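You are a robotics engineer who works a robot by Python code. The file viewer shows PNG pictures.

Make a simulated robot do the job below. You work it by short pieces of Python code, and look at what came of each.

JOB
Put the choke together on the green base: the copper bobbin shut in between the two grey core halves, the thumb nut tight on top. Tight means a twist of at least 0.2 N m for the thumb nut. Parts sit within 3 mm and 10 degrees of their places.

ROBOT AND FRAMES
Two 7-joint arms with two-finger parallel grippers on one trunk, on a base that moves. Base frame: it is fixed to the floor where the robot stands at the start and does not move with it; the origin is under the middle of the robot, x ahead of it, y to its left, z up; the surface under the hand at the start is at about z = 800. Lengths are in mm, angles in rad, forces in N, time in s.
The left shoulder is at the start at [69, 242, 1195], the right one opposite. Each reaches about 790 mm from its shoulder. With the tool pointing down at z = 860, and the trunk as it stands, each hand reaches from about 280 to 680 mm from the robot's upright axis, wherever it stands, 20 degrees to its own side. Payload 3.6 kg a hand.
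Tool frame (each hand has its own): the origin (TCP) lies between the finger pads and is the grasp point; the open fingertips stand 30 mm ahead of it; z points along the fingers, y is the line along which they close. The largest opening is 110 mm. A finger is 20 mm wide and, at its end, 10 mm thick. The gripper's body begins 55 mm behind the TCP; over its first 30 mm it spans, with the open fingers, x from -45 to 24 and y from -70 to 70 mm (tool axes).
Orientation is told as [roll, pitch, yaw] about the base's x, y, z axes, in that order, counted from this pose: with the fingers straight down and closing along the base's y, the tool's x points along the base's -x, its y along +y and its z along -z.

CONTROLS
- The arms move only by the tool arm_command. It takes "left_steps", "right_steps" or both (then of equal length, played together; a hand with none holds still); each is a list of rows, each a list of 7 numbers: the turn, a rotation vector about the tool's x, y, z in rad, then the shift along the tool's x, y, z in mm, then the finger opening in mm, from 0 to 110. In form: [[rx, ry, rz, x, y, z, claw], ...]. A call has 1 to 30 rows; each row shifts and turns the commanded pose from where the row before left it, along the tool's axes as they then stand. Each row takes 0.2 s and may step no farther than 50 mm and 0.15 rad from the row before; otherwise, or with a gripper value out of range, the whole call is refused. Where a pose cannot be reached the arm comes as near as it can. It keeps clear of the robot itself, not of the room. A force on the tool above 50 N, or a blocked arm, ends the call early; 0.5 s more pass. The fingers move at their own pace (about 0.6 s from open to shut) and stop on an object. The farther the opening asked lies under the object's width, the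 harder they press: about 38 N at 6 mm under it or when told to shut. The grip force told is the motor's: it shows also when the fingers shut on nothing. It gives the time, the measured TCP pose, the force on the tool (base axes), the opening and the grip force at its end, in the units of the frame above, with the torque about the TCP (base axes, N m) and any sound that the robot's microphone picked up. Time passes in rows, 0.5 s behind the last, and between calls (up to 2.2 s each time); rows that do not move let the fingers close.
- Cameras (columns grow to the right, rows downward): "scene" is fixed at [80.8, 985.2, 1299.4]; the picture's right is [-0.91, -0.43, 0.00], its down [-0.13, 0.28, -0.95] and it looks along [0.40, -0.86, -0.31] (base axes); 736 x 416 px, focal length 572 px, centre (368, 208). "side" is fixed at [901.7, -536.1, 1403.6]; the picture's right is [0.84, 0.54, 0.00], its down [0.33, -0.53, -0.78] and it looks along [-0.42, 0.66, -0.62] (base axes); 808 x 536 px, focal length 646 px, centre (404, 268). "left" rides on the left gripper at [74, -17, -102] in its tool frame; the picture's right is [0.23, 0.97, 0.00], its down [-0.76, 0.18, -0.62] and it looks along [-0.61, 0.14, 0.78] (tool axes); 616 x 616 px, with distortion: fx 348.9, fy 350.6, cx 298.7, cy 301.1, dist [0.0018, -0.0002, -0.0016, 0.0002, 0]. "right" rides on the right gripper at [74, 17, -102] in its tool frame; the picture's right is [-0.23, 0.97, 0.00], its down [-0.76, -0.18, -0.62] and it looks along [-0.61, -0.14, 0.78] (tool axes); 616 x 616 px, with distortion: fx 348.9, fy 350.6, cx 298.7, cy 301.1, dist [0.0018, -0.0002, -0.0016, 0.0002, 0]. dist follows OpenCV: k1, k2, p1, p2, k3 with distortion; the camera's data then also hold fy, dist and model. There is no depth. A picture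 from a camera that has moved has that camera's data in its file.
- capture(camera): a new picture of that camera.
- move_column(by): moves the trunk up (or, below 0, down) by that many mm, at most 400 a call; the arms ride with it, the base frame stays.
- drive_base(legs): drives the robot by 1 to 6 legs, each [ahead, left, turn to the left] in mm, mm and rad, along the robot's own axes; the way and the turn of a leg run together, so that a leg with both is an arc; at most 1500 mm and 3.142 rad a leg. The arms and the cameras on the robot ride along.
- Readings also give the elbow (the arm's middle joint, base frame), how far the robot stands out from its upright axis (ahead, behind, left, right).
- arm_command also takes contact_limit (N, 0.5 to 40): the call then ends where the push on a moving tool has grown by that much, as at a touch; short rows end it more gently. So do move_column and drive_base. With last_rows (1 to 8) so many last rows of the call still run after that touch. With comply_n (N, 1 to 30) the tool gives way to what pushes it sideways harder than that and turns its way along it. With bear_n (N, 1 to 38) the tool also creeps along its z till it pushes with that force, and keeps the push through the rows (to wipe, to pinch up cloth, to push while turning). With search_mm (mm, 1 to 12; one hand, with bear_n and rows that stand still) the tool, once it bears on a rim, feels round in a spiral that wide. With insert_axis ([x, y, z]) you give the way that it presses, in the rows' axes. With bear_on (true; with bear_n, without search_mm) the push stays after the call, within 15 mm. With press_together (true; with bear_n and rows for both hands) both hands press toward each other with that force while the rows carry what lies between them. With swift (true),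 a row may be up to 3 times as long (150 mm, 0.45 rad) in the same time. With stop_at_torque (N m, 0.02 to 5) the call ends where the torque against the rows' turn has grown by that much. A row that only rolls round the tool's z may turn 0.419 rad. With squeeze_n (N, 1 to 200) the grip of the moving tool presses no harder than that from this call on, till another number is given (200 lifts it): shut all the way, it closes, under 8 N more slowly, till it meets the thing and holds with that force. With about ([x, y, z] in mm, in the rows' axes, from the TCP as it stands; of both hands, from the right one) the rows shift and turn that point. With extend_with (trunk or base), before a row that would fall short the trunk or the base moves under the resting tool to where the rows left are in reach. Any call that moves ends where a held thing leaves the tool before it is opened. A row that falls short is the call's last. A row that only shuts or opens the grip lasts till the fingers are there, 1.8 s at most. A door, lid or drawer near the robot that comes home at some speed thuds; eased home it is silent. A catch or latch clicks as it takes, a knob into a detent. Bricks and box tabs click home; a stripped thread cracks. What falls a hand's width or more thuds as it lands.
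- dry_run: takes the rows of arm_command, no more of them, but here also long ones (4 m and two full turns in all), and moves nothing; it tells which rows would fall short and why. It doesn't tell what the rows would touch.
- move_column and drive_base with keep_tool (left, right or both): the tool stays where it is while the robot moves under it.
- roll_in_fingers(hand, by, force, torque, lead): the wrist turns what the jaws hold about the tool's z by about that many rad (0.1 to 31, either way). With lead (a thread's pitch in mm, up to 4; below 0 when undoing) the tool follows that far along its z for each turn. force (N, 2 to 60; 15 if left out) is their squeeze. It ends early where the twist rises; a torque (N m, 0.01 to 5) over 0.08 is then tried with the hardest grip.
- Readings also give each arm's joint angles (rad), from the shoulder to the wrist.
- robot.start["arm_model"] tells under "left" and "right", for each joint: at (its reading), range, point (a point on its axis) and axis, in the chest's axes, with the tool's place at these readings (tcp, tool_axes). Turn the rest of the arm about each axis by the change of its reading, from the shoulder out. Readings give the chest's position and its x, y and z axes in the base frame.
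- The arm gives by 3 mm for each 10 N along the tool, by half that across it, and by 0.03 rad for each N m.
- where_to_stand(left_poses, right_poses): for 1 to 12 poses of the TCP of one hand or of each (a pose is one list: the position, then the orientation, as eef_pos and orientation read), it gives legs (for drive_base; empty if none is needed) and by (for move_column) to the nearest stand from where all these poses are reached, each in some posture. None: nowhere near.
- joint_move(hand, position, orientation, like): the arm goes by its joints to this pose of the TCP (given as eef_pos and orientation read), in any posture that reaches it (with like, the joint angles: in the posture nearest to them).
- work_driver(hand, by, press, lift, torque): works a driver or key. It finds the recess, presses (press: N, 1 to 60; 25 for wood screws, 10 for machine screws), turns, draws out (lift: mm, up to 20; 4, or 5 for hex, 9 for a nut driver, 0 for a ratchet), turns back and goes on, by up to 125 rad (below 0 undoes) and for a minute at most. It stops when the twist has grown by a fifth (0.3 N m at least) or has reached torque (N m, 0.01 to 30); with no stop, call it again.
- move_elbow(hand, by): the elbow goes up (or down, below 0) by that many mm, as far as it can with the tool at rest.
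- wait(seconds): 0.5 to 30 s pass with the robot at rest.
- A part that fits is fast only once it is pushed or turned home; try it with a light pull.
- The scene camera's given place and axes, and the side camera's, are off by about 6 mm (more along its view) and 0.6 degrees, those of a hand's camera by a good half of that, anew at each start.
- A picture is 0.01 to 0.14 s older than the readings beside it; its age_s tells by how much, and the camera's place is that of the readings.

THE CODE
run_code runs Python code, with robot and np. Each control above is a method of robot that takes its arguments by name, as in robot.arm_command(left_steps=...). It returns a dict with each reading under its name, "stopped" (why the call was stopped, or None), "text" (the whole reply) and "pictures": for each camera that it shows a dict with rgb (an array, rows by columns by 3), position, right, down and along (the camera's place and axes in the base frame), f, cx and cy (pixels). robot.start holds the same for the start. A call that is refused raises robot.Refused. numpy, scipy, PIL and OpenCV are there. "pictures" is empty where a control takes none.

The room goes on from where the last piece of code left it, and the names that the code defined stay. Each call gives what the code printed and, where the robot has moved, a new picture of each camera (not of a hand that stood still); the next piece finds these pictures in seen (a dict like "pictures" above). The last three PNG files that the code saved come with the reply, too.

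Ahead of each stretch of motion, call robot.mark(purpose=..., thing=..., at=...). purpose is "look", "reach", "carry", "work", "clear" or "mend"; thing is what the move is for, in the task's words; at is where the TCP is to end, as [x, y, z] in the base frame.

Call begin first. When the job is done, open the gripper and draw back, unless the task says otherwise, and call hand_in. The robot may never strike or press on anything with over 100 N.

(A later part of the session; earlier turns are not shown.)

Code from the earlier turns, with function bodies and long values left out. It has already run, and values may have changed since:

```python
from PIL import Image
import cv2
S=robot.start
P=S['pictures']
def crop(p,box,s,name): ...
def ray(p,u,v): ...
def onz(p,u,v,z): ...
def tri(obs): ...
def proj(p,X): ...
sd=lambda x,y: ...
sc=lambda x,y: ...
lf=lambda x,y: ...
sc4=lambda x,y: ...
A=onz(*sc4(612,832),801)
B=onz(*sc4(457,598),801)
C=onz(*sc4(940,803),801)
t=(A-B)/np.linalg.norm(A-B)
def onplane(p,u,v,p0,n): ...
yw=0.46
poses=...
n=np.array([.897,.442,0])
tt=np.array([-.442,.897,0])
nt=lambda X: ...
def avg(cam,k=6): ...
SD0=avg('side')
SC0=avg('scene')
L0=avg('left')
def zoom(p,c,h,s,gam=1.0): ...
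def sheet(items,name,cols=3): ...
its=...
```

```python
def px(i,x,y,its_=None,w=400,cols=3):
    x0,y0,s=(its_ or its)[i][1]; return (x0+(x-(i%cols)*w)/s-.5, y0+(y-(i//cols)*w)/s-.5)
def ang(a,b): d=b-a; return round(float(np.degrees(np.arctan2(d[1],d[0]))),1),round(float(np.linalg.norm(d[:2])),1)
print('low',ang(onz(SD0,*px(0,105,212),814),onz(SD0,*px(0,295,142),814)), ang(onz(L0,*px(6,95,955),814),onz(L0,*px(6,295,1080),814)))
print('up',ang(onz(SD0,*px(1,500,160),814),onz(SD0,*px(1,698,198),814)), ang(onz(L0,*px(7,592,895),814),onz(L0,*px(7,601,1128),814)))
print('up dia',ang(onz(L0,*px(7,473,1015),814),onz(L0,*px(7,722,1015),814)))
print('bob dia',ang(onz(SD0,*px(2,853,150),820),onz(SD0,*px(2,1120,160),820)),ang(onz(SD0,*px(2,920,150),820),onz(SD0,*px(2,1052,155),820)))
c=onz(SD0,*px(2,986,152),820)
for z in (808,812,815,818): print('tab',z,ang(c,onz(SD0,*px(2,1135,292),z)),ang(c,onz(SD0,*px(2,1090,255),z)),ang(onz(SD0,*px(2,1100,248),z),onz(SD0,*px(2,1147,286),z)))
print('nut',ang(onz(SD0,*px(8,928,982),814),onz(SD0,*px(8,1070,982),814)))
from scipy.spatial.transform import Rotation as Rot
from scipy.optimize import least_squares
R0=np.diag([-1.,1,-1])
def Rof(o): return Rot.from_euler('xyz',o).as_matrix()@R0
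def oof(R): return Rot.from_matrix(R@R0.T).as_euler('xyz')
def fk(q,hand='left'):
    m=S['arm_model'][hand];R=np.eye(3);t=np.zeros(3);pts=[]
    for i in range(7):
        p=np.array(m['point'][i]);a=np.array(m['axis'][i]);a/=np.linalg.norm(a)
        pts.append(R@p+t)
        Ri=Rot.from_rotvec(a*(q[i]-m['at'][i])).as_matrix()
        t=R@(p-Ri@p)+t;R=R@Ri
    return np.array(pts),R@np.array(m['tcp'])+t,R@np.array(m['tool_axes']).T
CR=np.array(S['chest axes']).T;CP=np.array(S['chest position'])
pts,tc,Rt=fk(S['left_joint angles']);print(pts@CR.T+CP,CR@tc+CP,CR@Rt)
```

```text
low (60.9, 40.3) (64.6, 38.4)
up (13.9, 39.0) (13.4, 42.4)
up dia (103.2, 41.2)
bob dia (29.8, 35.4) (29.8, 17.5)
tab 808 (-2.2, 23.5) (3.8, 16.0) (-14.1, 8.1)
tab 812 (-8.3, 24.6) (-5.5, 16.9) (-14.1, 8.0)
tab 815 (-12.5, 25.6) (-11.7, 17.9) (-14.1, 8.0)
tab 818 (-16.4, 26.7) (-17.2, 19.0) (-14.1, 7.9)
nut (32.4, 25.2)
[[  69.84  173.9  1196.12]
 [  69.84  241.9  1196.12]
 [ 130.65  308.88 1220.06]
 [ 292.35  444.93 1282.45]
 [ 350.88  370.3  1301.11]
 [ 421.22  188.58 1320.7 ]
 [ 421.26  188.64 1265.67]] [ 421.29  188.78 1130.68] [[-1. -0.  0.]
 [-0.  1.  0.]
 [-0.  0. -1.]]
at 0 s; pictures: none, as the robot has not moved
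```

```python
rng_=np.array(S['arm_model']['left']['range'])
def ik(pos,yaw,stand,q0,dz=0,w=3.0):
    Rb=Rot.from_euler('z',stand[2]).as_matrix();Rc=Rb@CR;Pc=Rb@(CP+[1.9,2,0])+[stand[0],stand[1],dz]
    Rd=Rof([0,0,yaw])
    def f(q):
        p,t,R=fk(q);return np.r_[Rc@t+Pc-pos,300*Rot.from_matrix(Rc@R@Rd.T).as_rotvec(),w*(q-q0)*[1,1,1,1,1,1,.05]]
    r=least_squares(f,np.clip(q0,rng_[:,0]+1e-3,rng_[:,1]-1e-3),bounds=(rng_[:,0],rng_[:,1]))
    p,t,R=fk(r.x);return r.x,p@Rc.T+Pc,np.linalg.norm(r.fun[:6])
edge=np.linspace([520,-73,1062],[792,-399,1062],40)
def clear(p):
    seg=np.r_[np.linspace(p[1],p[3],15),np.linspace(p[3],p[5],15)]
    return np.min(np.linalg.norm(seg[:,None]-edge[None],axis=2))
tg=[('low',[617,109,835],62),('stud',[710,6,850],13),('bob',[757,-136,843],33),('stud2',[710,6,900],-45),('stud2',[710,6,860],-120),('up0',[572,203,900],-50),('up',[572,203,835],14),('nut',[515,50,835],13)]
for st in [(100,-150,-.3),(100,-150,-.5),(80,-100,-.5),(60,-50,-.6),(130,-200,-.2)]:
    print(st,nt(np.array([st[0],st[1],0])))
    q=np.array(S['left_joint angles'])
    for nm,p,y in tg:
        q,pp,e=ik(np.array(p,float),np.radians(y),st,q)
        print('  ',nm,q,'err%.1f'%e,'elb',nt(pp[3]).round(),'sign %.0f'%clear(pp))
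```

```text
(100, -150, -0.3) [  23.4  -178.75    0.  ]
   low [ 1.51  1.23 -1.89  1.81  1.73 -1.29  2.38] err0.1 elb [ 530.   70. 1161.] sign 210
   stud [ 1.54  0.82 -1.82  1.39  1.92 -1.4   1.52] err0.0 elb [ 553.  -55. 1150.] sign 190
   bob [ 1.49  0.31 -1.76  0.79  2.03 -1.47  1.8 ] err0.1 elb [ 506. -206. 1125.] sign 111
   stud2 [ 1.62  0.87 -1.78  1.47  1.99 -1.54  0.58] err0.1 elb [ 555.  -43. 1170.] sign 198
   stud2 [ 1.54  0.84 -1.79  1.41  1.92 -1.44 -0.78] err0.0 elb [ 553.  -51. 1152.] sign 191
   up0 [ 1.55  1.61 -1.77  1.99  1.85 -1.47  0.26] err0.0 elb [ 469.  166. 1188.] sign 282
   up [ 1.43  1.52 -1.86  1.89  1.69 -1.22  1.32] err0.0 elb [ 486.  147. 1176.] sign 283
   nut [ 1.42  1.24 -1.89  2.2   1.5  -1.38  1.99] err0.0 elb [ 527.   74. 1151.] sign 129
(100, -150, -0.5) [  23.4  -178.75    0.  ]
   low [ 1.62  1.56 -2.07  1.95  1.66 -1.21  2.37] err0.1 elb [ 535.   60. 1180.] sign 210
   stud [ 1.64  1.16 -1.99  1.61  1.88 -1.28  1.56] err0.0 elb [ 575.  -61. 1175.] sign 196
   bob [ 1.58  0.7  -1.92  1.18  2.02 -1.33  1.94] err0.1 elb [ 557. -201. 1154.] sign 142
   stud2 [ 1.72  1.22 -1.92  1.68  1.95 -1.46  0.61] err0.0 elb [ 573.  -44. 1187.] sign 199
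   stud2 [ 1.63  1.18 -1.94  1.63  1.89 -1.33 -0.75] err0.0 elb [ 574.  -55. 1174.] sign 196
   up0 [ 1.57  1.96 -1.85  2.07  1.82 -1.41  0.16] err0.0 elb [ 455.  152. 1201.] sign 282
   up [ 1.54  1.85 -2.05  1.97  1.65 -1.14  1.24] err0.0 elb [ 480.  130. 1193.] sign 283
   nut [ 1.5   1.55 -2.08  2.33  1.38 -1.26  2.  ] err0.0 elb [ 535.   59. 1176.] sign 129
(80, -100, -0.5) [  27.56 -125.06    0.  ]
   low [ 1.55  1.41 -1.98  1.9   1.69 -1.24  2.48] err0.1 elb [ 559.   70. 1173.] sign 210
   stud [ 1.58  1.01 -1.9   1.48  1.91 -1.34  1.6 ] err0.0 elb [ 580.  -53. 1163.] sign 197
   bob [ 1.52  0.51 -1.83  0.9   2.06 -1.42  1.88] err0.1 elb [ 533. -200. 1136.] sign 132
   stud2 [ 1.66  1.06 -1.84  1.56  1.98 -1.49  0.65] err0.1 elb [ 581.  -39. 1179.] sign 199
   stud2 [ 1.57  1.02 -1.85  1.5   1.92 -1.39 -0.7 ] err0.0 elb [ 580.  -49. 1163.] sign 197
   up0 [ 1.54  1.82 -1.81  2.09  1.81 -1.43  0.34] err0.0 elb [ 493.  175. 1197.] sign 282
   up [ 1.47  1.71 -1.96  1.99  1.64 -1.16  1.41] err0.0 elb [ 514.  151. 1189.] sign 283
   nut [ 1.45  1.36 -1.97  2.26  1.45 -1.32  2.12] err0.0 elb [ 562.   60. 1162.] sign 129
(60, -50, -0.6) [ 31.72 -71.37   0.  ]
   low [ 1.56  1.42 -1.98  1.89  1.69 -1.24  2.56] err0.1 elb [ 580.   73. 1173.] sign 210
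   stud [ 1.58  1.02 -1.9   1.44  1.94 -1.33  1.63] err0.1 elb [ 589.  -52. 1163.] sign 198
   bob [ 1.5   0.48 -1.81  0.74  2.11 -1.44  1.84] err0.1 elb [ 522. -202. 1131.] sign 124
   stud2 [ 1.64  1.07 -1.82  1.51  1.99 -1.5   0.69] err0.1 elb [ 591.  -37. 1177.] sign 199
   stud2 [ 1.56  1.04 -1.83  1.45  1.93 -1.39 -0.67] err0.0 elb [ 589.  -46. 1161.] sign 197
   up0 [ 1.52  1.83 -1.8   2.12  1.8  -1.42  0.45] err0.1 elb [ 522.  185. 1200.] sign 282
   up [ 1.45  1.72 -1.95  2.02  1.62 -1.16  1.53] err0.0 elb [ 541.  158. 1191.] sign 283
   nut [ 1.45  1.34 -1.96  2.24  1.47 -1.33  2.21] err0.0 elb [ 584.   53. 1161.] sign 129
(130, -200, -0.2) [  28.21 -236.86    0.  ]
   low [ 1.51  1.24 -1.89  1.82  1.72 -1.29  2.29] err0.1 elb [ 507.   62. 1161.] sign 210
   stud [ 1.55  0.83 -1.83  1.45  1.9  -1.4   1.48] err0.0 elb [ 543.  -59. 1151.] sign 187
   bob [ 1.51  0.36 -1.78  0.98  1.99 -1.46  1.84] err0.1 elb [ 518. -203. 1129.] sign 121
   stud2 [ 1.63  0.87 -1.8   1.53  1.98 -1.53  0.53] err0.0 elb [ 544.  -48. 1173.] sign 195
   stud2 [ 1.55  0.84 -1.81  1.47  1.91 -1.43 -0.83] err0.0 elb [ 543.  -56. 1154.] sign 188
   up0 [ 1.57  1.6  -1.78  1.96  1.86 -1.47  0.13] err0.0 elb [ 440.  148. 1187.] sign 282
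   up [ 1.45  1.51 -1.87  1.86  1.72 -1.22  1.19] err0.0 elb [ 458.  130. 1175.] sign 283
   nut [ 1.42  1.28 -1.91  2.23  1.48 -1.36  1.88] err0.0 elb [ 498.   76. 1154.] sign 129
at 0 s; pictures: none, as the robot has not moved
```

```python
from scipy.interpolate import PchipInterpolator
last=S; LOG=[]
def show(r):
    print({k:r[k] for k in r if k in('stopped','t','robot x, y, heading','chest position') or k.startswith('left_')})
def note(r):
    global last
    last=r;show(r);return r
def cur(): return np.array(last['left_eef_pos'],float),Rof(last['left_orientation'])
def plan(wps,op,op0=None,vmax=40,wmax=.13,nmin=2,ease=True):
    # wps: [x,y,z,yaw_deg]; smooth path from the measured pose
    p0,Rc=cur();o=np.array(last['left_orientation'],float)
    W=np.array([np.r_[p0,o]]+[[w[0],w[1],w[2],0,0,np.radians(w[3])] for w in wps])
    d=np.maximum(np.linalg.norm(np.diff(W[:,:3],axis=0),axis=1)/vmax,np.abs(np.diff(W[:,5]))/wmax)+1e-6
    s=np.r_[0,np.cumsum(d)];F=PchipInterpolator(s,W)
    N=max(nmin,int(np.ceil(s[-1]))+(2 if ease else 0))
    while True:
        v=np.ones(N)
        if ease and N>=4: v[0]=v[-1]=.4;v[1]=v[-2]=.8
        Q=F(np.cumsum(v)/v.sum()*s[-1]);rows=[];p,R=p0,Rc
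        for i,q in enumerate(Q):
            Rn=Rof(q[3:]);g=op if op0 is None else op0+(op-op0)*min(1,(i+1)/(N*.6))
            rows.append([*Rot.from_matrix(R.T@Rn).as_rotvec(),*(R.T@(q[:3]-p)),g]);p,R=q[:3],Rn
        rows=np.array(rows)
        if np.linalg.norm(rows[:,:3],axis=1).max()<.148 and np.linalg.norm(rows[:,3:6],axis=1).max()<49: break
        N+=1
    return rows.tolist()
def go(wps,op,op0=None,vmax=40,wmax=.13,nmin=2,**kw):
    rows=plan(wps,op,op0,vmax,wmax,nmin)
    return note(robot.arm_command(left_steps=rows,**kw))
V={}
def snap(name,k=8):
    p=avg('left',k);p['tcp'],p['R']=cur();p['op']=last['left_opening'];V[name]=p;return p
L0['tcp'],L0['R']=cur();V['start']=L0
robot.mark(purpose='reach',thing='lower grey core half',at=[590,100,960])
go([[590,100,960,30]],66)
snap('h0')
r=note(robot.drive_base(legs=[[138,-153,-0.45]],keep_tool='left'));print(r['text'])
snap('h1');
```

```text
{'stopped': None, 't': 2.4, 'left_eef_pos': [587.9, 99.5, 958.5], 'left_orientation': [-0.004, 0.0, 0.517], 'left_force': [0.9, -0.5, 0.5], 'left_ft_torque': [0.01, -0.01, 0.05], 'left_opening': 66.4, 'left_finger_force': 0.0, 'left_joint angles': [1.681, 0.267, -1.684, 1.121, 2.135, -1.74, 1.906], 'left_elbow': [378.5, 296.9, 1184.4], 'robot x, y, heading': [-1.9, -2.0, -0.001], 'chest position': [50.6, 0.2, 1198.7]}
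{'stopped': None, 't': 7.1, 'left_eef_pos': [588.4, 98.6, 958.1], 'left_orientation': [0.0, -0.005, 0.522], 'left_force': [0.2, 0.3, -1.3], 'left_ft_torque': [-0.01, -0.03, 0.01], 'left_opening': 66.4, 'left_finger_force': 0.1, 'left_joint angles': [1.696, 1.73, -1.723, 2.155, 2.005, -1.723, 1.929], 'left_elbow': [384.7, 297.7, 1191.3], 'robot x, y, heading': [98.9, -183.0, -0.448], 'chest position': [144.0, -201.0, 1196.7]}
t: 7.1
left_eef_pos: [588.4, 98.6, 958.1]
left_orientation: [0.0, -0.005, 0.522]
left_force: [0.2, 0.3, -1.3]
left_ft_torque: [-0.01, -0.03, 0.01]
left_opening: 66.4
left_finger_force: 0.1
left_joint angles: [1.696, 1.73, -1.723, 2.155, 2.005, -1.723, 1.929]
left_elbow: [384.7, 297.7, 1191.3]
right_eef_pos: [367.2, -492.7, 1075.0]
right_orientation: [0.002, 0.002, -0.448]
right_force: [0.3, -0.8, -0.2]
right_ft_torque: [0.0, -0.02, 0.02]
right_opening: 109.5
right_finger_force: 0.0
right_joint angles: [1.948, 0.798, -1.588, 2.201, -1.979, 1.948, -2.372]
right_elbow: [178.7, -708.5, 1250.1]
trunk travel left (down, up): [-311.0, 452.0]
robot x, y, heading: [98.9, -183.0, -0.448]
stands out: [436.0, 305.0, 617.0, 506.0]
chest position: [144.0, -201.0, 1196.7]
chest axes: [[0.8923, -0.43, -0.1379], [0.4341, 0.9009, -0.0002], [0.1243, -0.0596, 0.9905]]
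at 7 s; pictures: scene, right, left, side
```

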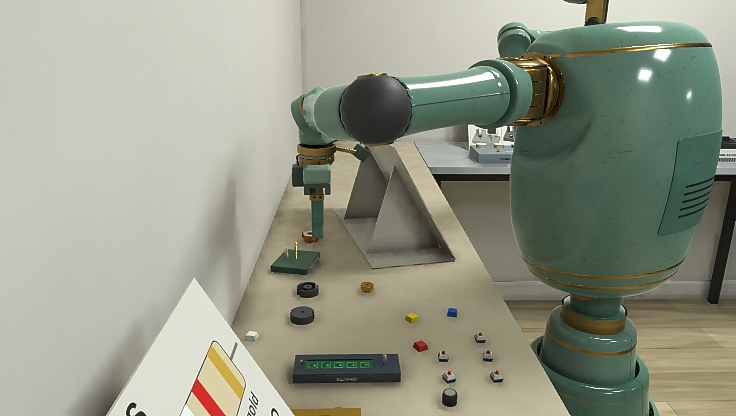

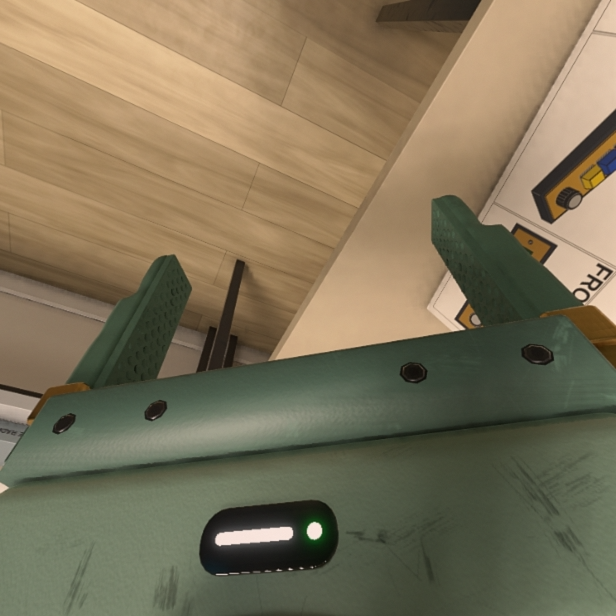

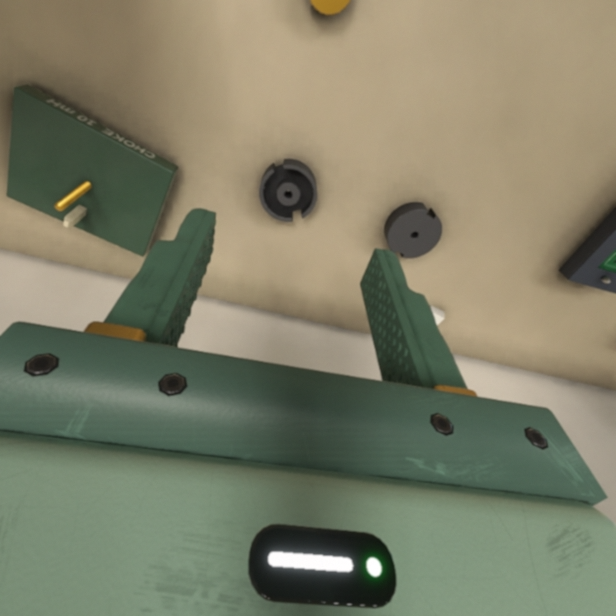

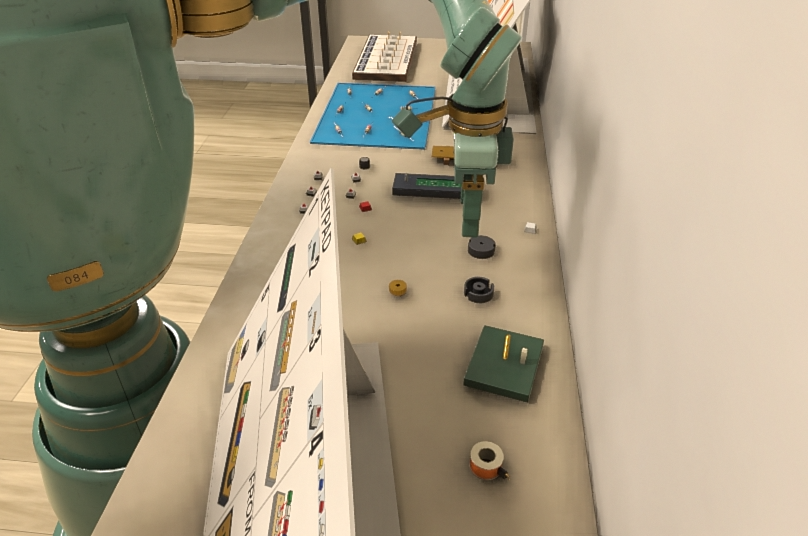

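```python
SD1=avg('side');SC1=avg('scene')
d=np.abs(SD1['rgb'].astype(int)-SD0['rgb']).sum(2);d2=np.abs(SC1['rgb'].astype(int)-SC0['rgb']).sum(2)
o=np.zeros((536+416,808),np.uint8);o[:536]=np.clip(d*3,0,255);o[536:,:736]=np.clip(d2*3,0,255);Image.fromarray(o).save('a.png')
crop(SD1,(370,0,570,260),4,'b.png')
crop(V['h1'],(0,60,460,300),3,'c.png')
```

```text
at 7 s; pictures: a.png, b.png, c.png
```

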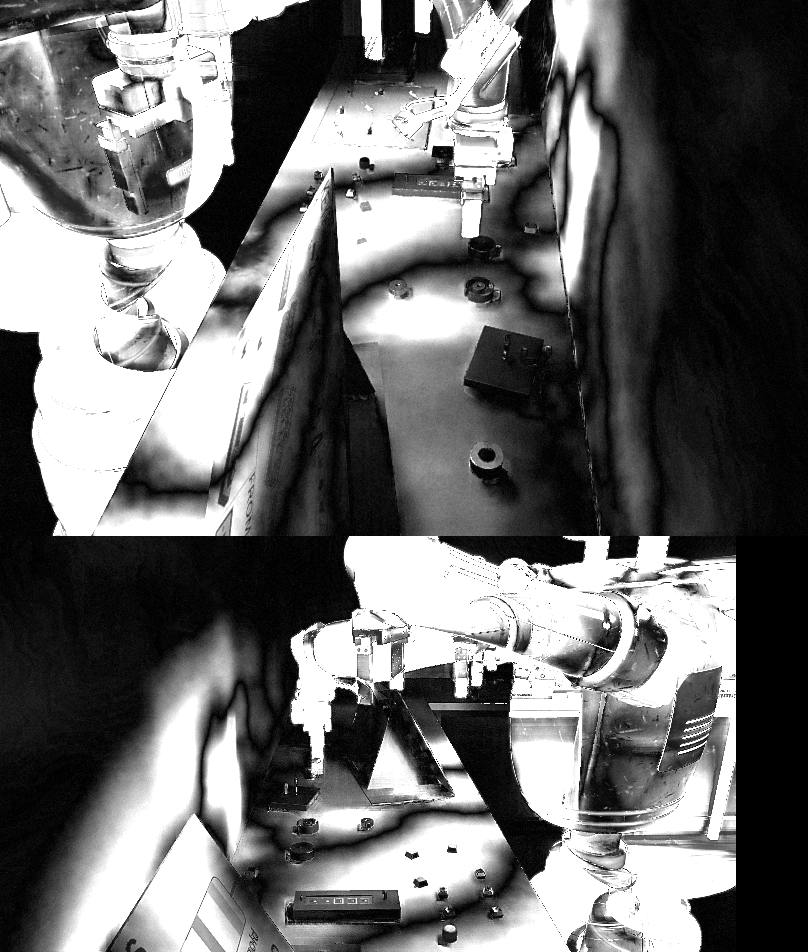

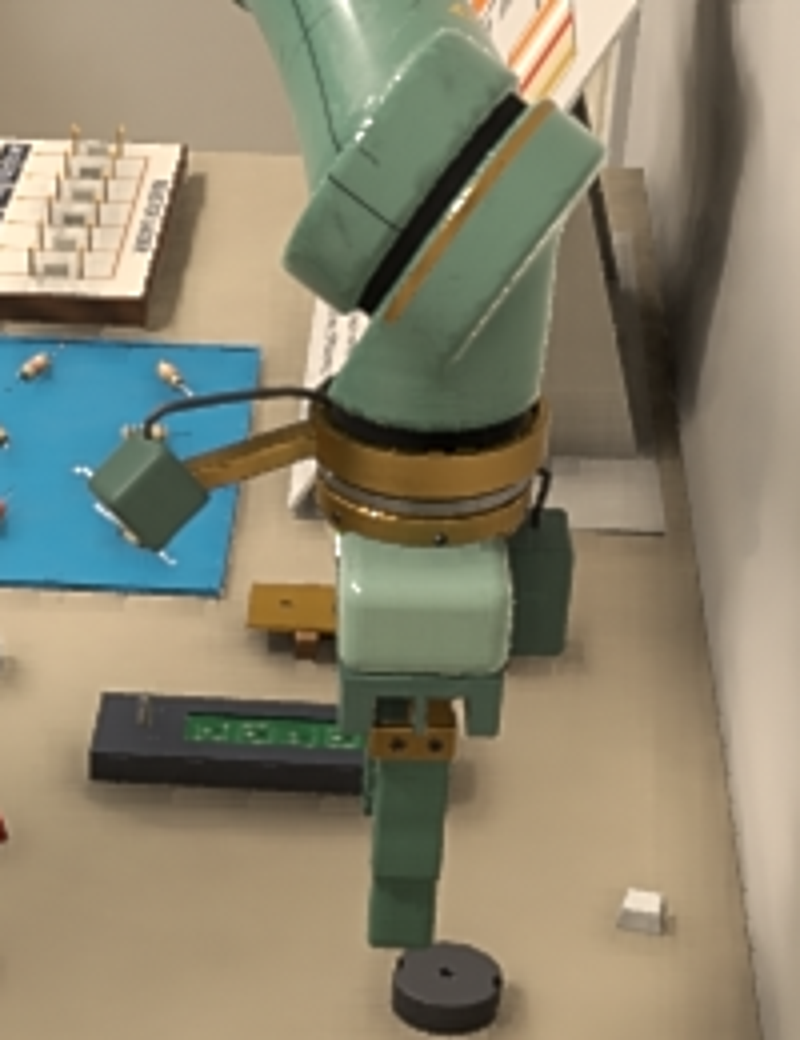

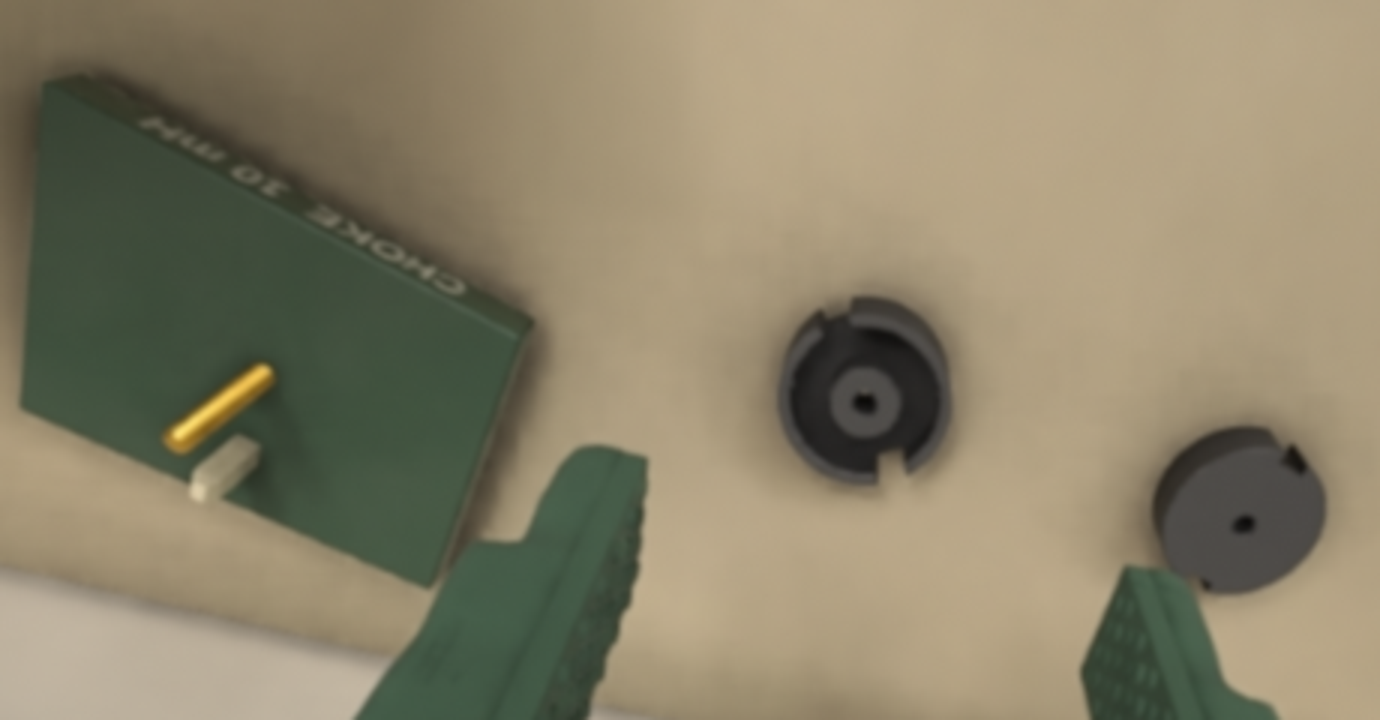

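```python
from scipy import ndimage as ndi
def blob(p,u,v,h=4):
    g=p['rgb'].astype(float).mean(2)
    for it in range(3):
        x0,y0=int(round(u)),int(round(v));Y,X=np.mgrid[y0-h:y0+h+1,x0-h:x0+h+1];w=g[Y,X];m=(X-u)**2+(Y-v)**2<=h*h
        ring=m&((X-u)**2+(Y-v)**2>(h-1.5)**2);bg=np.median(w[ring]);ww=np.clip(bg-w-.25*(bg-w[m].min()),0,None)*m
        u,v=(ww*X).sum()/ww.sum(),(ww*Y).sum()/ww.sum()
    return float(u),float(v)
V['side']=SD1;V['scene']=SC1
c3=lambda x,y:(x/3-.5,60+y/3-.5)
OBS=[]
def add(name,view,uv,sg=.5): OBS.append((name,view,np.array(uv,float),sg))
for nm,a,b in [('nut',(111,301),(762,507)),('low',(436,304),(406,519)),('up',(447,132),(375,671)),('bob',(468,980),(424,200)),('stop',(553,503),(336,253)),('sbot',(541,594),(339,352)),('ktop',(619,556),(277,287)),('c1',(459,462),(403,416)),('c2',(696,519),(185,397)),('c3',(636,741),(287,295)),('c4',(376,675),(480,313)),('plate',(33,529),(794,412))]:
    add(nm,'side',sd(*a)[1:],.6);add(nm,'scene',sc(*b)[1:],.6)
for nm,a in [('nut',(568,151)),('low',(725,448)),('up',(985,399))]: add(nm,'start',blob(L0,*lf(*a)[1:]),.3)
add('plate','start',lf(277,170)[1:],1)
for nm,a in [('low',(864,403)),('up',(1243,524))]:
    add(nm,'h1',blob(V['h1'],*c3(*a),7),.3)
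for nm,a in [('stop',(177,440)),('sbot',(262,375)),('ktop',(200,490)),('c1',(519,338)),('c2',(428,588)),('c3',(20,407)),('c4',(44,84))]: add(nm,'h1',c3(*a),.7)
TOBS=[('h1',np.array([10,-33.2,30]),np.array(c3(647,460)),2.5),('h1',np.array([10,33.2,30]),np.array(c3(1127,568)),2.5),
      ('side',np.array([0,-43.2,30]),np.array([370+401/4-.5,946/4-.5]),1.)]
SD1['tcp'],SD1['R']=cur()
def corr(p,x):
    q=dict(p)
    M=np.array([p['right'],p['down'],p['along']]).T
    U,_,Vt=np.linalg.svd(M);M=U@Vt
    q['position']=p['position']+M@x[:3];M=M@Rot.from_rotvec(x[3:6]).as_matrix()
    q['right'],q['down'],q['along']=M.T;return q
CAL={'left':np.zeros(6),'side':np.zeros(6),'scene':np.zeros(6)};PT={}
kind=lambda v:'side' if v.startswith('side') else 'scene' if v.startswith('scene') else 'left'
def cv(v): return corr(V[v],CAL[kind(v)])
def BA(verbose=True):
    names=sorted({o[0] for o in OBS})
    for nm in names:
        if nm not in PT: PT[nm]=tri([(cv(o[1]),*o[2]) for o in OBS if o[0]==nm])[0]
    x0=np.r_[CAL['left'],CAL['side'],CAL['scene'],np.concatenate([PT[k] for k in names])]
    def f(x):
        c={'left':x[:6],'side':x[6:12],'scene':x[12:18]};X=dict(zip(names,x[18:].reshape(-1,3)))
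        vs={v:corr(V[v],c[kind(v)]) for v in {o[1] for o in OBS}|{o[0] for o in TOBS}}
        r=[(proj(vs[v],X[nm])[0]-uv)/sg for nm,v,uv,sg in OBS]
        r+=[(proj(vs[v],V[v]['tcp']+V[v]['R']@T)[0]-uv)/sg for v,T,uv,sg in TOBS]
        r+=[x[:3]/2.5,x[3:6]/.005,x[6:9]/[5,5,9],x[9:12]/.008,x[12:15]/[5,5,9],x[15:18]/.008,(X['stop']-X['sbot'])[:2]/.1]
        return np.concatenate(r)
    r=least_squares(f,x0,loss='soft_l1',x_scale='jac');x=r.x
    CAL.update(left=x[:6],side=x[6:12],scene=x[12:18]);PT.update(zip(names,x[18:].reshape(-1,3)))
    sg=np.sqrt(np.diag(np.linalg.inv(r.jac.T@r.jac)))
    if verbose:
        for k in CAL:print(k,CAL[k][:3],np.degrees(CAL[k][3:]))
        print('left sig',sg[:3],np.degrees(sg[3:6]))
        for i,k in enumerate(names):print(k,PT[k],sg[18+3*i:21+3*i])
        print('big',[(o[0],o[1],(r.fun[2*i:2*i+2]*o[3]).round(1)) for i,o in enumerate(OBS+TOBS) if np.abs(r.fun[2*i:2*i+2]).max()>1.8 or i>=len(OBS)])
BA()
print('wall',[nt(onz(cv('h1'),*c3(x,y),800)) for x,y in [(10,570),(380,655)]],nt(PT['stop']),nt(PT['bob']))
z=PT['low'][2]
print(ang(onz(cv('h1'),*c3(838,325),z),onz(cv('h1'),*c3(894,478),z)))
```

```text
left [ 1.67 -2.04  0.97] [ 0.13  0.47 -0.18]
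side [-4.8   2.48  1.91] [ 0.18 -0.3   0.19]
scene [1.97 0.39 3.35] [-0.05  0.61 -0.2 ]
left sig [1.05 0.95 1.77] [0.16 0.16 0.23]
bob [ 745.31 -141.69  816.3 ] [1.67 1.91 2.35]
c1 [650.28  40.22 812.38] [0.97 1.04 1.78]
c2 [726.86  57.26 811.83] [1.12 1.06 1.85]
c3 [747.88 -38.72 812.1 ] [1.38 1.23 1.89]
c4 [671.87 -55.72 811.88] [1.2  1.28 1.81]
ktop [720.15   5.6  835.69] [1.19 1.11 1.76]
low [606.79 109.25 812.02] [0.79 1.01 1.82]
nut [507.42  49.93 811.17] [1.1  1.27 1.79]
plate [541.23 -50.02 799.39] [1.4  1.61 2.01]
sbot [699.13   0.58 812.75] [1.08 1.08 1.84]
stop [699.12   0.59 850.91] [1.08 1.08 1.68]
up [562.69 203.14 812.51] [0.88 1.2  1.59]
big [('h1', array([ 10. , -33.2,  30. ]), array([1.9, 0.8])), ('h1', array([10. , 33.2, 30. ]), array([-1.5, -1.3])), ('side', array([  0. , -43.2,  30. ]), array([-0.1,  0.2]))]
wall [array([ 714.35, -386.13,  800.  ]), array([ 714.01, -286.74,  800.  ])] [ 627.37 -308.49  850.91] [ 605.91 -456.53  816.3 ]
(62.1, 40.0)
at 7 s; pictures: none, as the robot has not moved
```

```python
robot.mark(purpose='reach',thing='lower grey core half',at=[607,109,832])
go([[606.8,109.3,865,62]],60)
p=snap('h2')
crop(p,(160,110,460,370),4,'a.png')
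```

```text
{'stopped': None, 't': 9.1, 'left_eef_pos': [606.3, 108.8, 864.9], 'left_orientation': [0.004, 0.004, 1.076], 'left_force': [0.9, 0.4, 0.9], 'left_ft_torque': [0.02, -0.01, -0.02], 'left_opening': 60.5, 'left_finger_force': 0.1, 'left_joint angles': [1.525, 1.609, -1.868, 1.97, 1.758, -1.333, 2.302], 'left_elbow': [415.9, 283.0, 1181.5], 'robot x, y, heading': [98.8, -182.9, -0.448], 'chest position': [144.3, -201.2, 1196.6]}
at 9 s; pictures: scene, left, side, a.png
```

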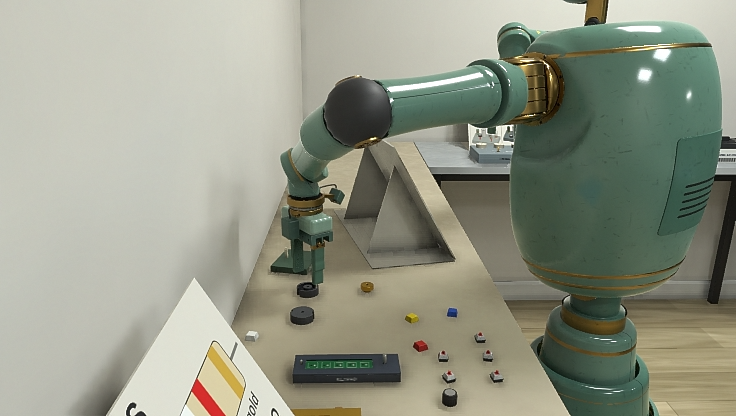

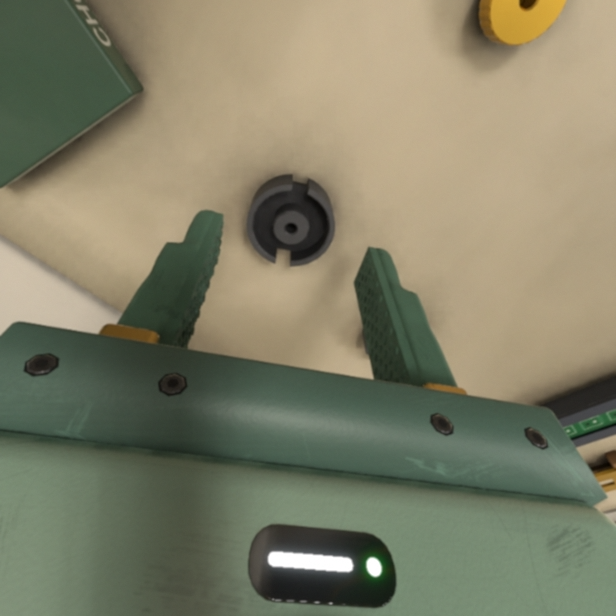

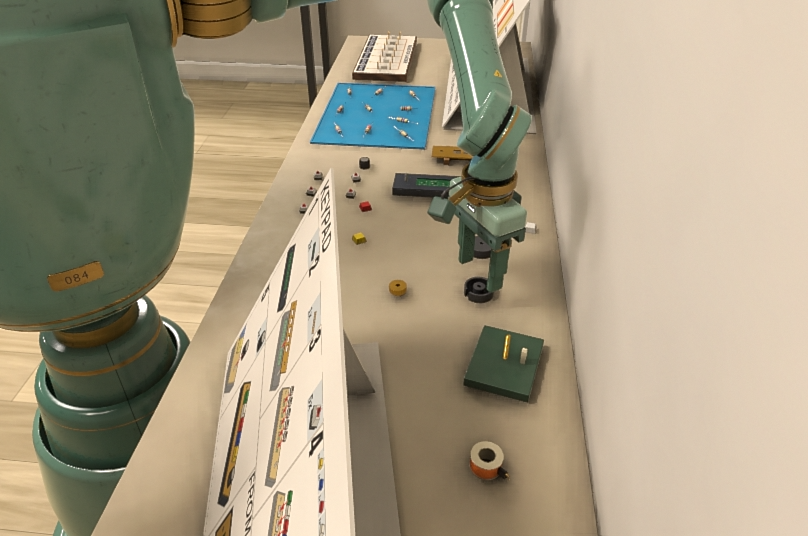

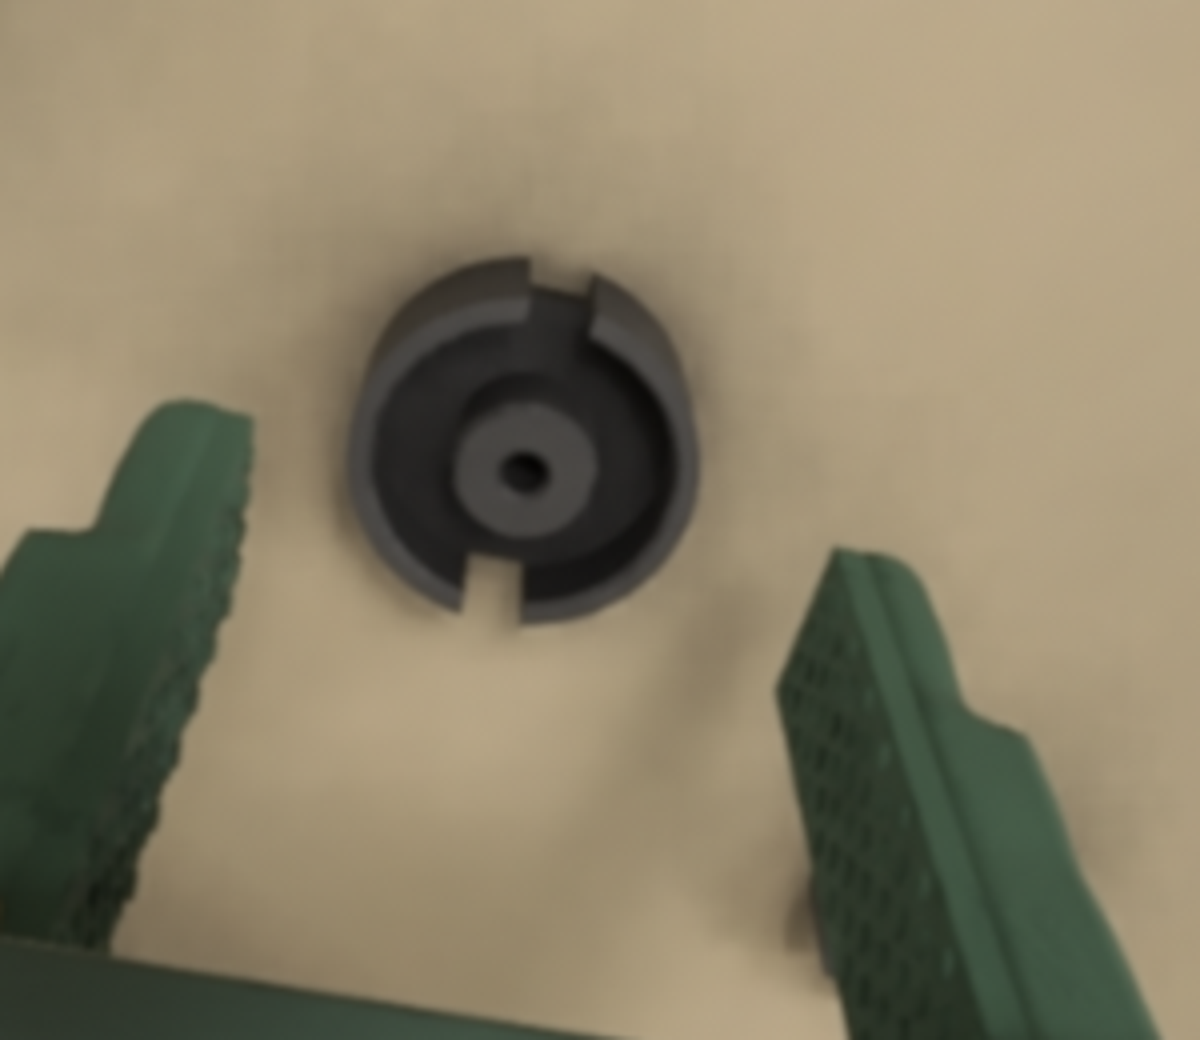

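```python
c4=lambda x,y:(160+x/4-.5,110+y/4-.5)
add('low','h2',blob(p,*c4(524,472),10),.3)
add('c1','h2',(133,96),1)
OBS.append(('nut','h2',np.array([528,1.5]),2.))
TOBS+= [('h2',np.array([10,-30.25,30]),np.array(c4(252,420)),2.5),('h2',np.array([10,30.25,30]),np.array(c4(835,549)),2.5),('h2',np.array([-10,30.25,30]),np.array(c4(776,690)),2.5)]
BA()
def ortho(p,c,z,half=30,s=12,gam=.7,grid=True,yaw=0):
    # top view: up = +x' (direction yaw), left = +y'
    k=(np.arange(2*half*s)+.5)/s-half;a,b=np.meshgrid(-k,-k,indexing='ij');ca,sa=np.cos(np.radians(yaw)),np.sin(np.radians(yaw))
    X=np.c_[c[0]+ca*a.ravel()-sa*b.ravel(),c[1]+sa*a.ravel()+ca*b.ravel(),np.full(a.size,z)]
    uv=proj(p,X).reshape(len(k),len(k),2).astype(np.float32)
    im=cv2.remap((255*(p['rgb']/255.)**gam).astype(np.uint8),uv[...,0],uv[...,1],cv2.INTER_CUBIC)
    if grid:
        m=half*s;im[m,::3]=(255,0,0);im[::3,m]=(255,0,0)
    return Image.fromarray(im)
def circ(p,c,z,r,sign,a0=0,a1=360,w=1.5,N=90,chan=None):
    g=p['rgb'].astype(float)@(np.array(chan) if chan is not None else np.ones(3)/3);c=np.array(c[:2],float)
    for it in range(3):
        th=np.radians(np.linspace(a0,a1,N,endpoint=False));rr=np.linspace(r-w,r+w,41);E=[];Wt=[]
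        for a in th:
            X=np.c_[c[0]+rr*np.cos(a),c[1]+rr*np.sin(a),np.full(41,z)];uv=proj(p,X)
            pr=ndi.map_coordinates(g,[uv[:,1],uv[:,0]],order=1);d=sign*ndi.gaussian_filter1d(pr,3,order=1,mode='nearest');i=d.argmax()
            if 2<i<38:E.append(X[i,:2]);Wt.append(d[i])
        E=np.array(E);Wt=np.array(Wt);E=E[Wt>.4*np.median(Wt)]
        s=least_squares(lambda x:np.linalg.norm(E-x[:2],axis=1)-x[2],[*c,r],loss='cauchy',f_scale=.12);c=s.x[:2];r=s.x[2]
    return np.r_[c,z],round(float(r),2),round(float(np.median(np.abs(s.fun))),2),len(E)
z=PT['low'][2];q=cv('h2')
print(circ(q,PT['low'],z,8.3,-1),circ(q,PT['low'],z,2.7,1),circ(q,PT['low'],z,18,1),sep='\n')
print(ang(onz(q,*c4(559,328),z),onz(q,*c4(490,618),z)),ang(onz(q,*c4(527,321),z),onz(q,*c4(591,335),z)))
sheet([ortho(q,PT['low'],z,25,12,yaw=62),ortho(q,PT['low'],z-13.5,25,12,yaw=62)],'a.png',2)
```

```text
left [-0.12 -1.29 -1.26] [ 0.17  0.61 -0.19]
side [-4.11  2.37 -2.6 ] [ 0.16 -0.38  0.19]
scene [3.15 0.47 0.21] [ 0.03  0.57 -0.19]
left sig [0.78 0.66 1.45] [0.13 0.12 0.21]
bob [ 746.49 -143.68  817.29] [1.45 1.7  2.19]
c1 [650.89  39.12 813.12] [0.74 0.78 1.6 ]
c2 [727.8   55.94 812.64] [0.96 0.81 1.66]
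c3 [748.98 -40.34 812.96] [1.18 0.97 1.71]
c4 [672.75 -57.54 812.81] [0.96 1.01 1.62]
ktop [721.15   4.06 836.65] [1.01 0.86 1.59]
low [607.11 107.98 812.21] [0.56 0.68 1.43]
nut [507.23  48.58 811.82] [0.77 0.94 1.37]
plate [541.39 -51.61 799.94] [1.16 1.39 1.72]
sbot [700.07  -1.01 813.6 ] [0.88 0.82 1.65]
stop [700.06  -1.   851.97] [0.88 0.82 1.52]
up [562.76 202.5  813.11] [0.64 0.85 1.44]
big [('low', 'h1', array([ 0.1, -0.6])), ('h1', array([ 10. , -33.2,  30. ]), array([6.7, 0.6])), ('h1', array([10. , 33.2, 30. ]), array([ 0.6, -1.9])), ('side', array([  0. , -43.2,  30. ]), array([-0.1,  0.2])), ('h2', array([ 10.  , -30.25,  30.  ]), array([3.7, 1.7])), ('h2', array([10.  , 30.25, 30.  ]), array([-1.3,  0.3])), ('h2', array([-10.  ,  30.25,  30.  ]), array([-1.8,  2. ]))]
(array([607.21, 107.9 , 812.21]), 8.75, 0.08, 90)
(array([607.28, 107.99, 812.21]), 2.72, 0.07, 90)
(array([607.24, 107.83, 812.21]), 18.38, 0.08, 79)
(62.3, 39.4) (152.6, 7.4)
at 9 s; pictures: a.png
```

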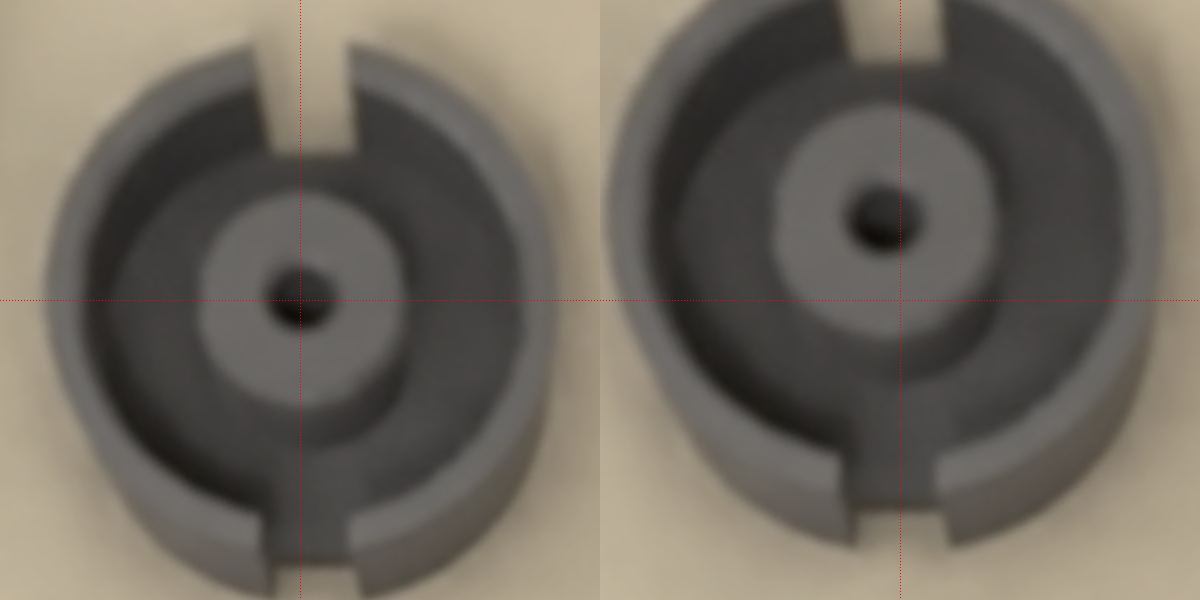

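```python
for k in ('start','h0','h1','h2'):
    p=V[k];M=np.array([p['right'],p['down'],p['along']]).T
    print(k,p['R'].T@(p['position']-p['tcp']),(p['R'].T@M).T.ravel().round(4).tolist())
r=robot.capture(camera='left');print(r['text']);print({a:b for a,b in r['pictures']['left'].items() if a!='rgb'})
for p in (last['pictures']['left'],seen['left'],r['pictures']['left'],V['h2']): print(p['position'],p['right'].tolist(),p['along'].tolist())
print(last['text'])
```

```text
start [  73.27  -17.71 -101.62] [0.2241, 0.9746, 0.0007, -0.7631, 0.176, -0.6218, -0.6061, 0.1389, 0.7832]
h0 [  73.21  -20.33 -102.42] [0.228, 0.9736, -0.0007, -0.7617, 0.1779, -0.623, -0.6065, 0.1426, 0.7822]
h1 [  73.61  -17.35 -102.97] [0.2252, 0.9743, -0.0006, -0.7632, 0.176, -0.6218, -0.6057, 0.1406, 0.7831]
h2 [  74.19  -16.79 -101.97] [0.2292, 0.9733, -0.0019, -0.7614, 0.1781, -0.6232, -0.6064, 0.1442, 0.782]
taken
{'position': array([586.4,  35.7, 967.1]), 'right': array([-0.97,  0.26,  0.01]), 'down': array([0.21, 0.76, 0.62]), 'along': array([ 0.16,  0.6 , -0.78]), 'f': 348.9, 'cx': 298.7, 'cy': 301.1, 'fy': 350.6, 'dist': array([ 0., -0., -0.,  0.,  0.]), 'model': 'radial', 'age_s': 0.039}
Traceback (most recent call last):
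  File "code13", line 6, in <module>
    for p in (last['pictures']['left'],seen['left'],r['pictures']['left'],V['h2']): print(p['position'],p['right'].tolist(),p['along'].tolist())
              ~~~~~~~~~~~~~~~~^^^^^^^^
KeyError: 'left'
at 9 s; pictures: none, as the robot has not moved
```

```python
for p in (seen['left'],r['pictures']['left'],V['h2'],V['h1'],V['h0']): print(p['position'],p['right'].tolist(),p['along'].tolist())
print(last['text']);print(r.keys())
pn=avg('left',8)
print(blob(pn,290.5,227.5,10),blob(V['h2'],290.5,227.5,10))
sheet([zoom(V['h2'],(215,225),25,10)[0],zoom(pn,(215,225),25,10)[0],zoom(V['h1'],(215,225),25,10)[0],zoom(V['h2'],(370,265),25,10)[0],zoom(pn,(370,265),25,10)[0],zoom(V['h1'],(370,265),25,10)[0]],'a.png')
```

```text
[586.4  35.7 967.1] [-0.9654, 0.2605, 0.0067] [0.1568, 0.6009, -0.7838]
[586.4  35.7 967.1] [-0.9654, 0.2605, 0.0067] [0.1568, 0.6009, -0.7838]
[586.4  35.7 967.1] [-0.9654, 0.2605, 0.0067] [0.1568, 0.6009, -0.7838]
[ 532.8   46.6 1060.7] [-0.681, 0.7323, -0.0005] [0.4583, 0.4258, -0.7801]
[ 534.1   46.  1061. ] [-0.6794, 0.7337, -0.0032] [0.4583, 0.421, -0.7828]
t: 9.1
left_eef_pos: [606.3, 108.8, 864.9]
left_orientation: [0.004, 0.004, 1.076]
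left_force: [0.9, 0.4, 0.9]
left_ft_torque: [0.02, -0.01, -0.02]
left_opening: 60.5
left_finger_force: 0.1
left_joint angles: [1.525, 1.609, -1.868, 1.97, 1.758, -1.333, 2.302]
left_elbow: [415.9, 283.0, 1181.5]
right_eef_pos: [367.5, -492.9, 1074.8]
right_orientation: [0.002, 0.002, -0.448]
right_force: [0.7, 0.3, -0.1]
right_ft_torque: [0.03, 0.02, 0.01]
right_opening: 109.5
right_finger_force: 0.0
right_joint angles: [1.948, 0.798, -1.588, 2.201, -1.979, 1.948, -2.372]
right_elbow: [178.7, -708.5, 1250.1]
left joints allow a turn about the tool's z of: [5.236, -0.698]
trunk travel left (down, up): [-311.0, 452.0]
robot x, y, heading: [98.8, -182.9, -0.448]
stands out: [436.0, 305.0, 615.0, 506.0]
chest position: [144.3, -201.2, 1196.6]
chest axes: [[0.8923, -0.4298, -0.1382], [0.434, 0.9009, -0.0001], [0.1246, -0.0599, 0.9904]]
dict_keys(['stopped', 'text', 'taken', 'pictures'])
(291.1052549670592, 227.43819058982206) (291.11322731916897, 227.43037908359747)
at 9 s; pictures: a.png
```

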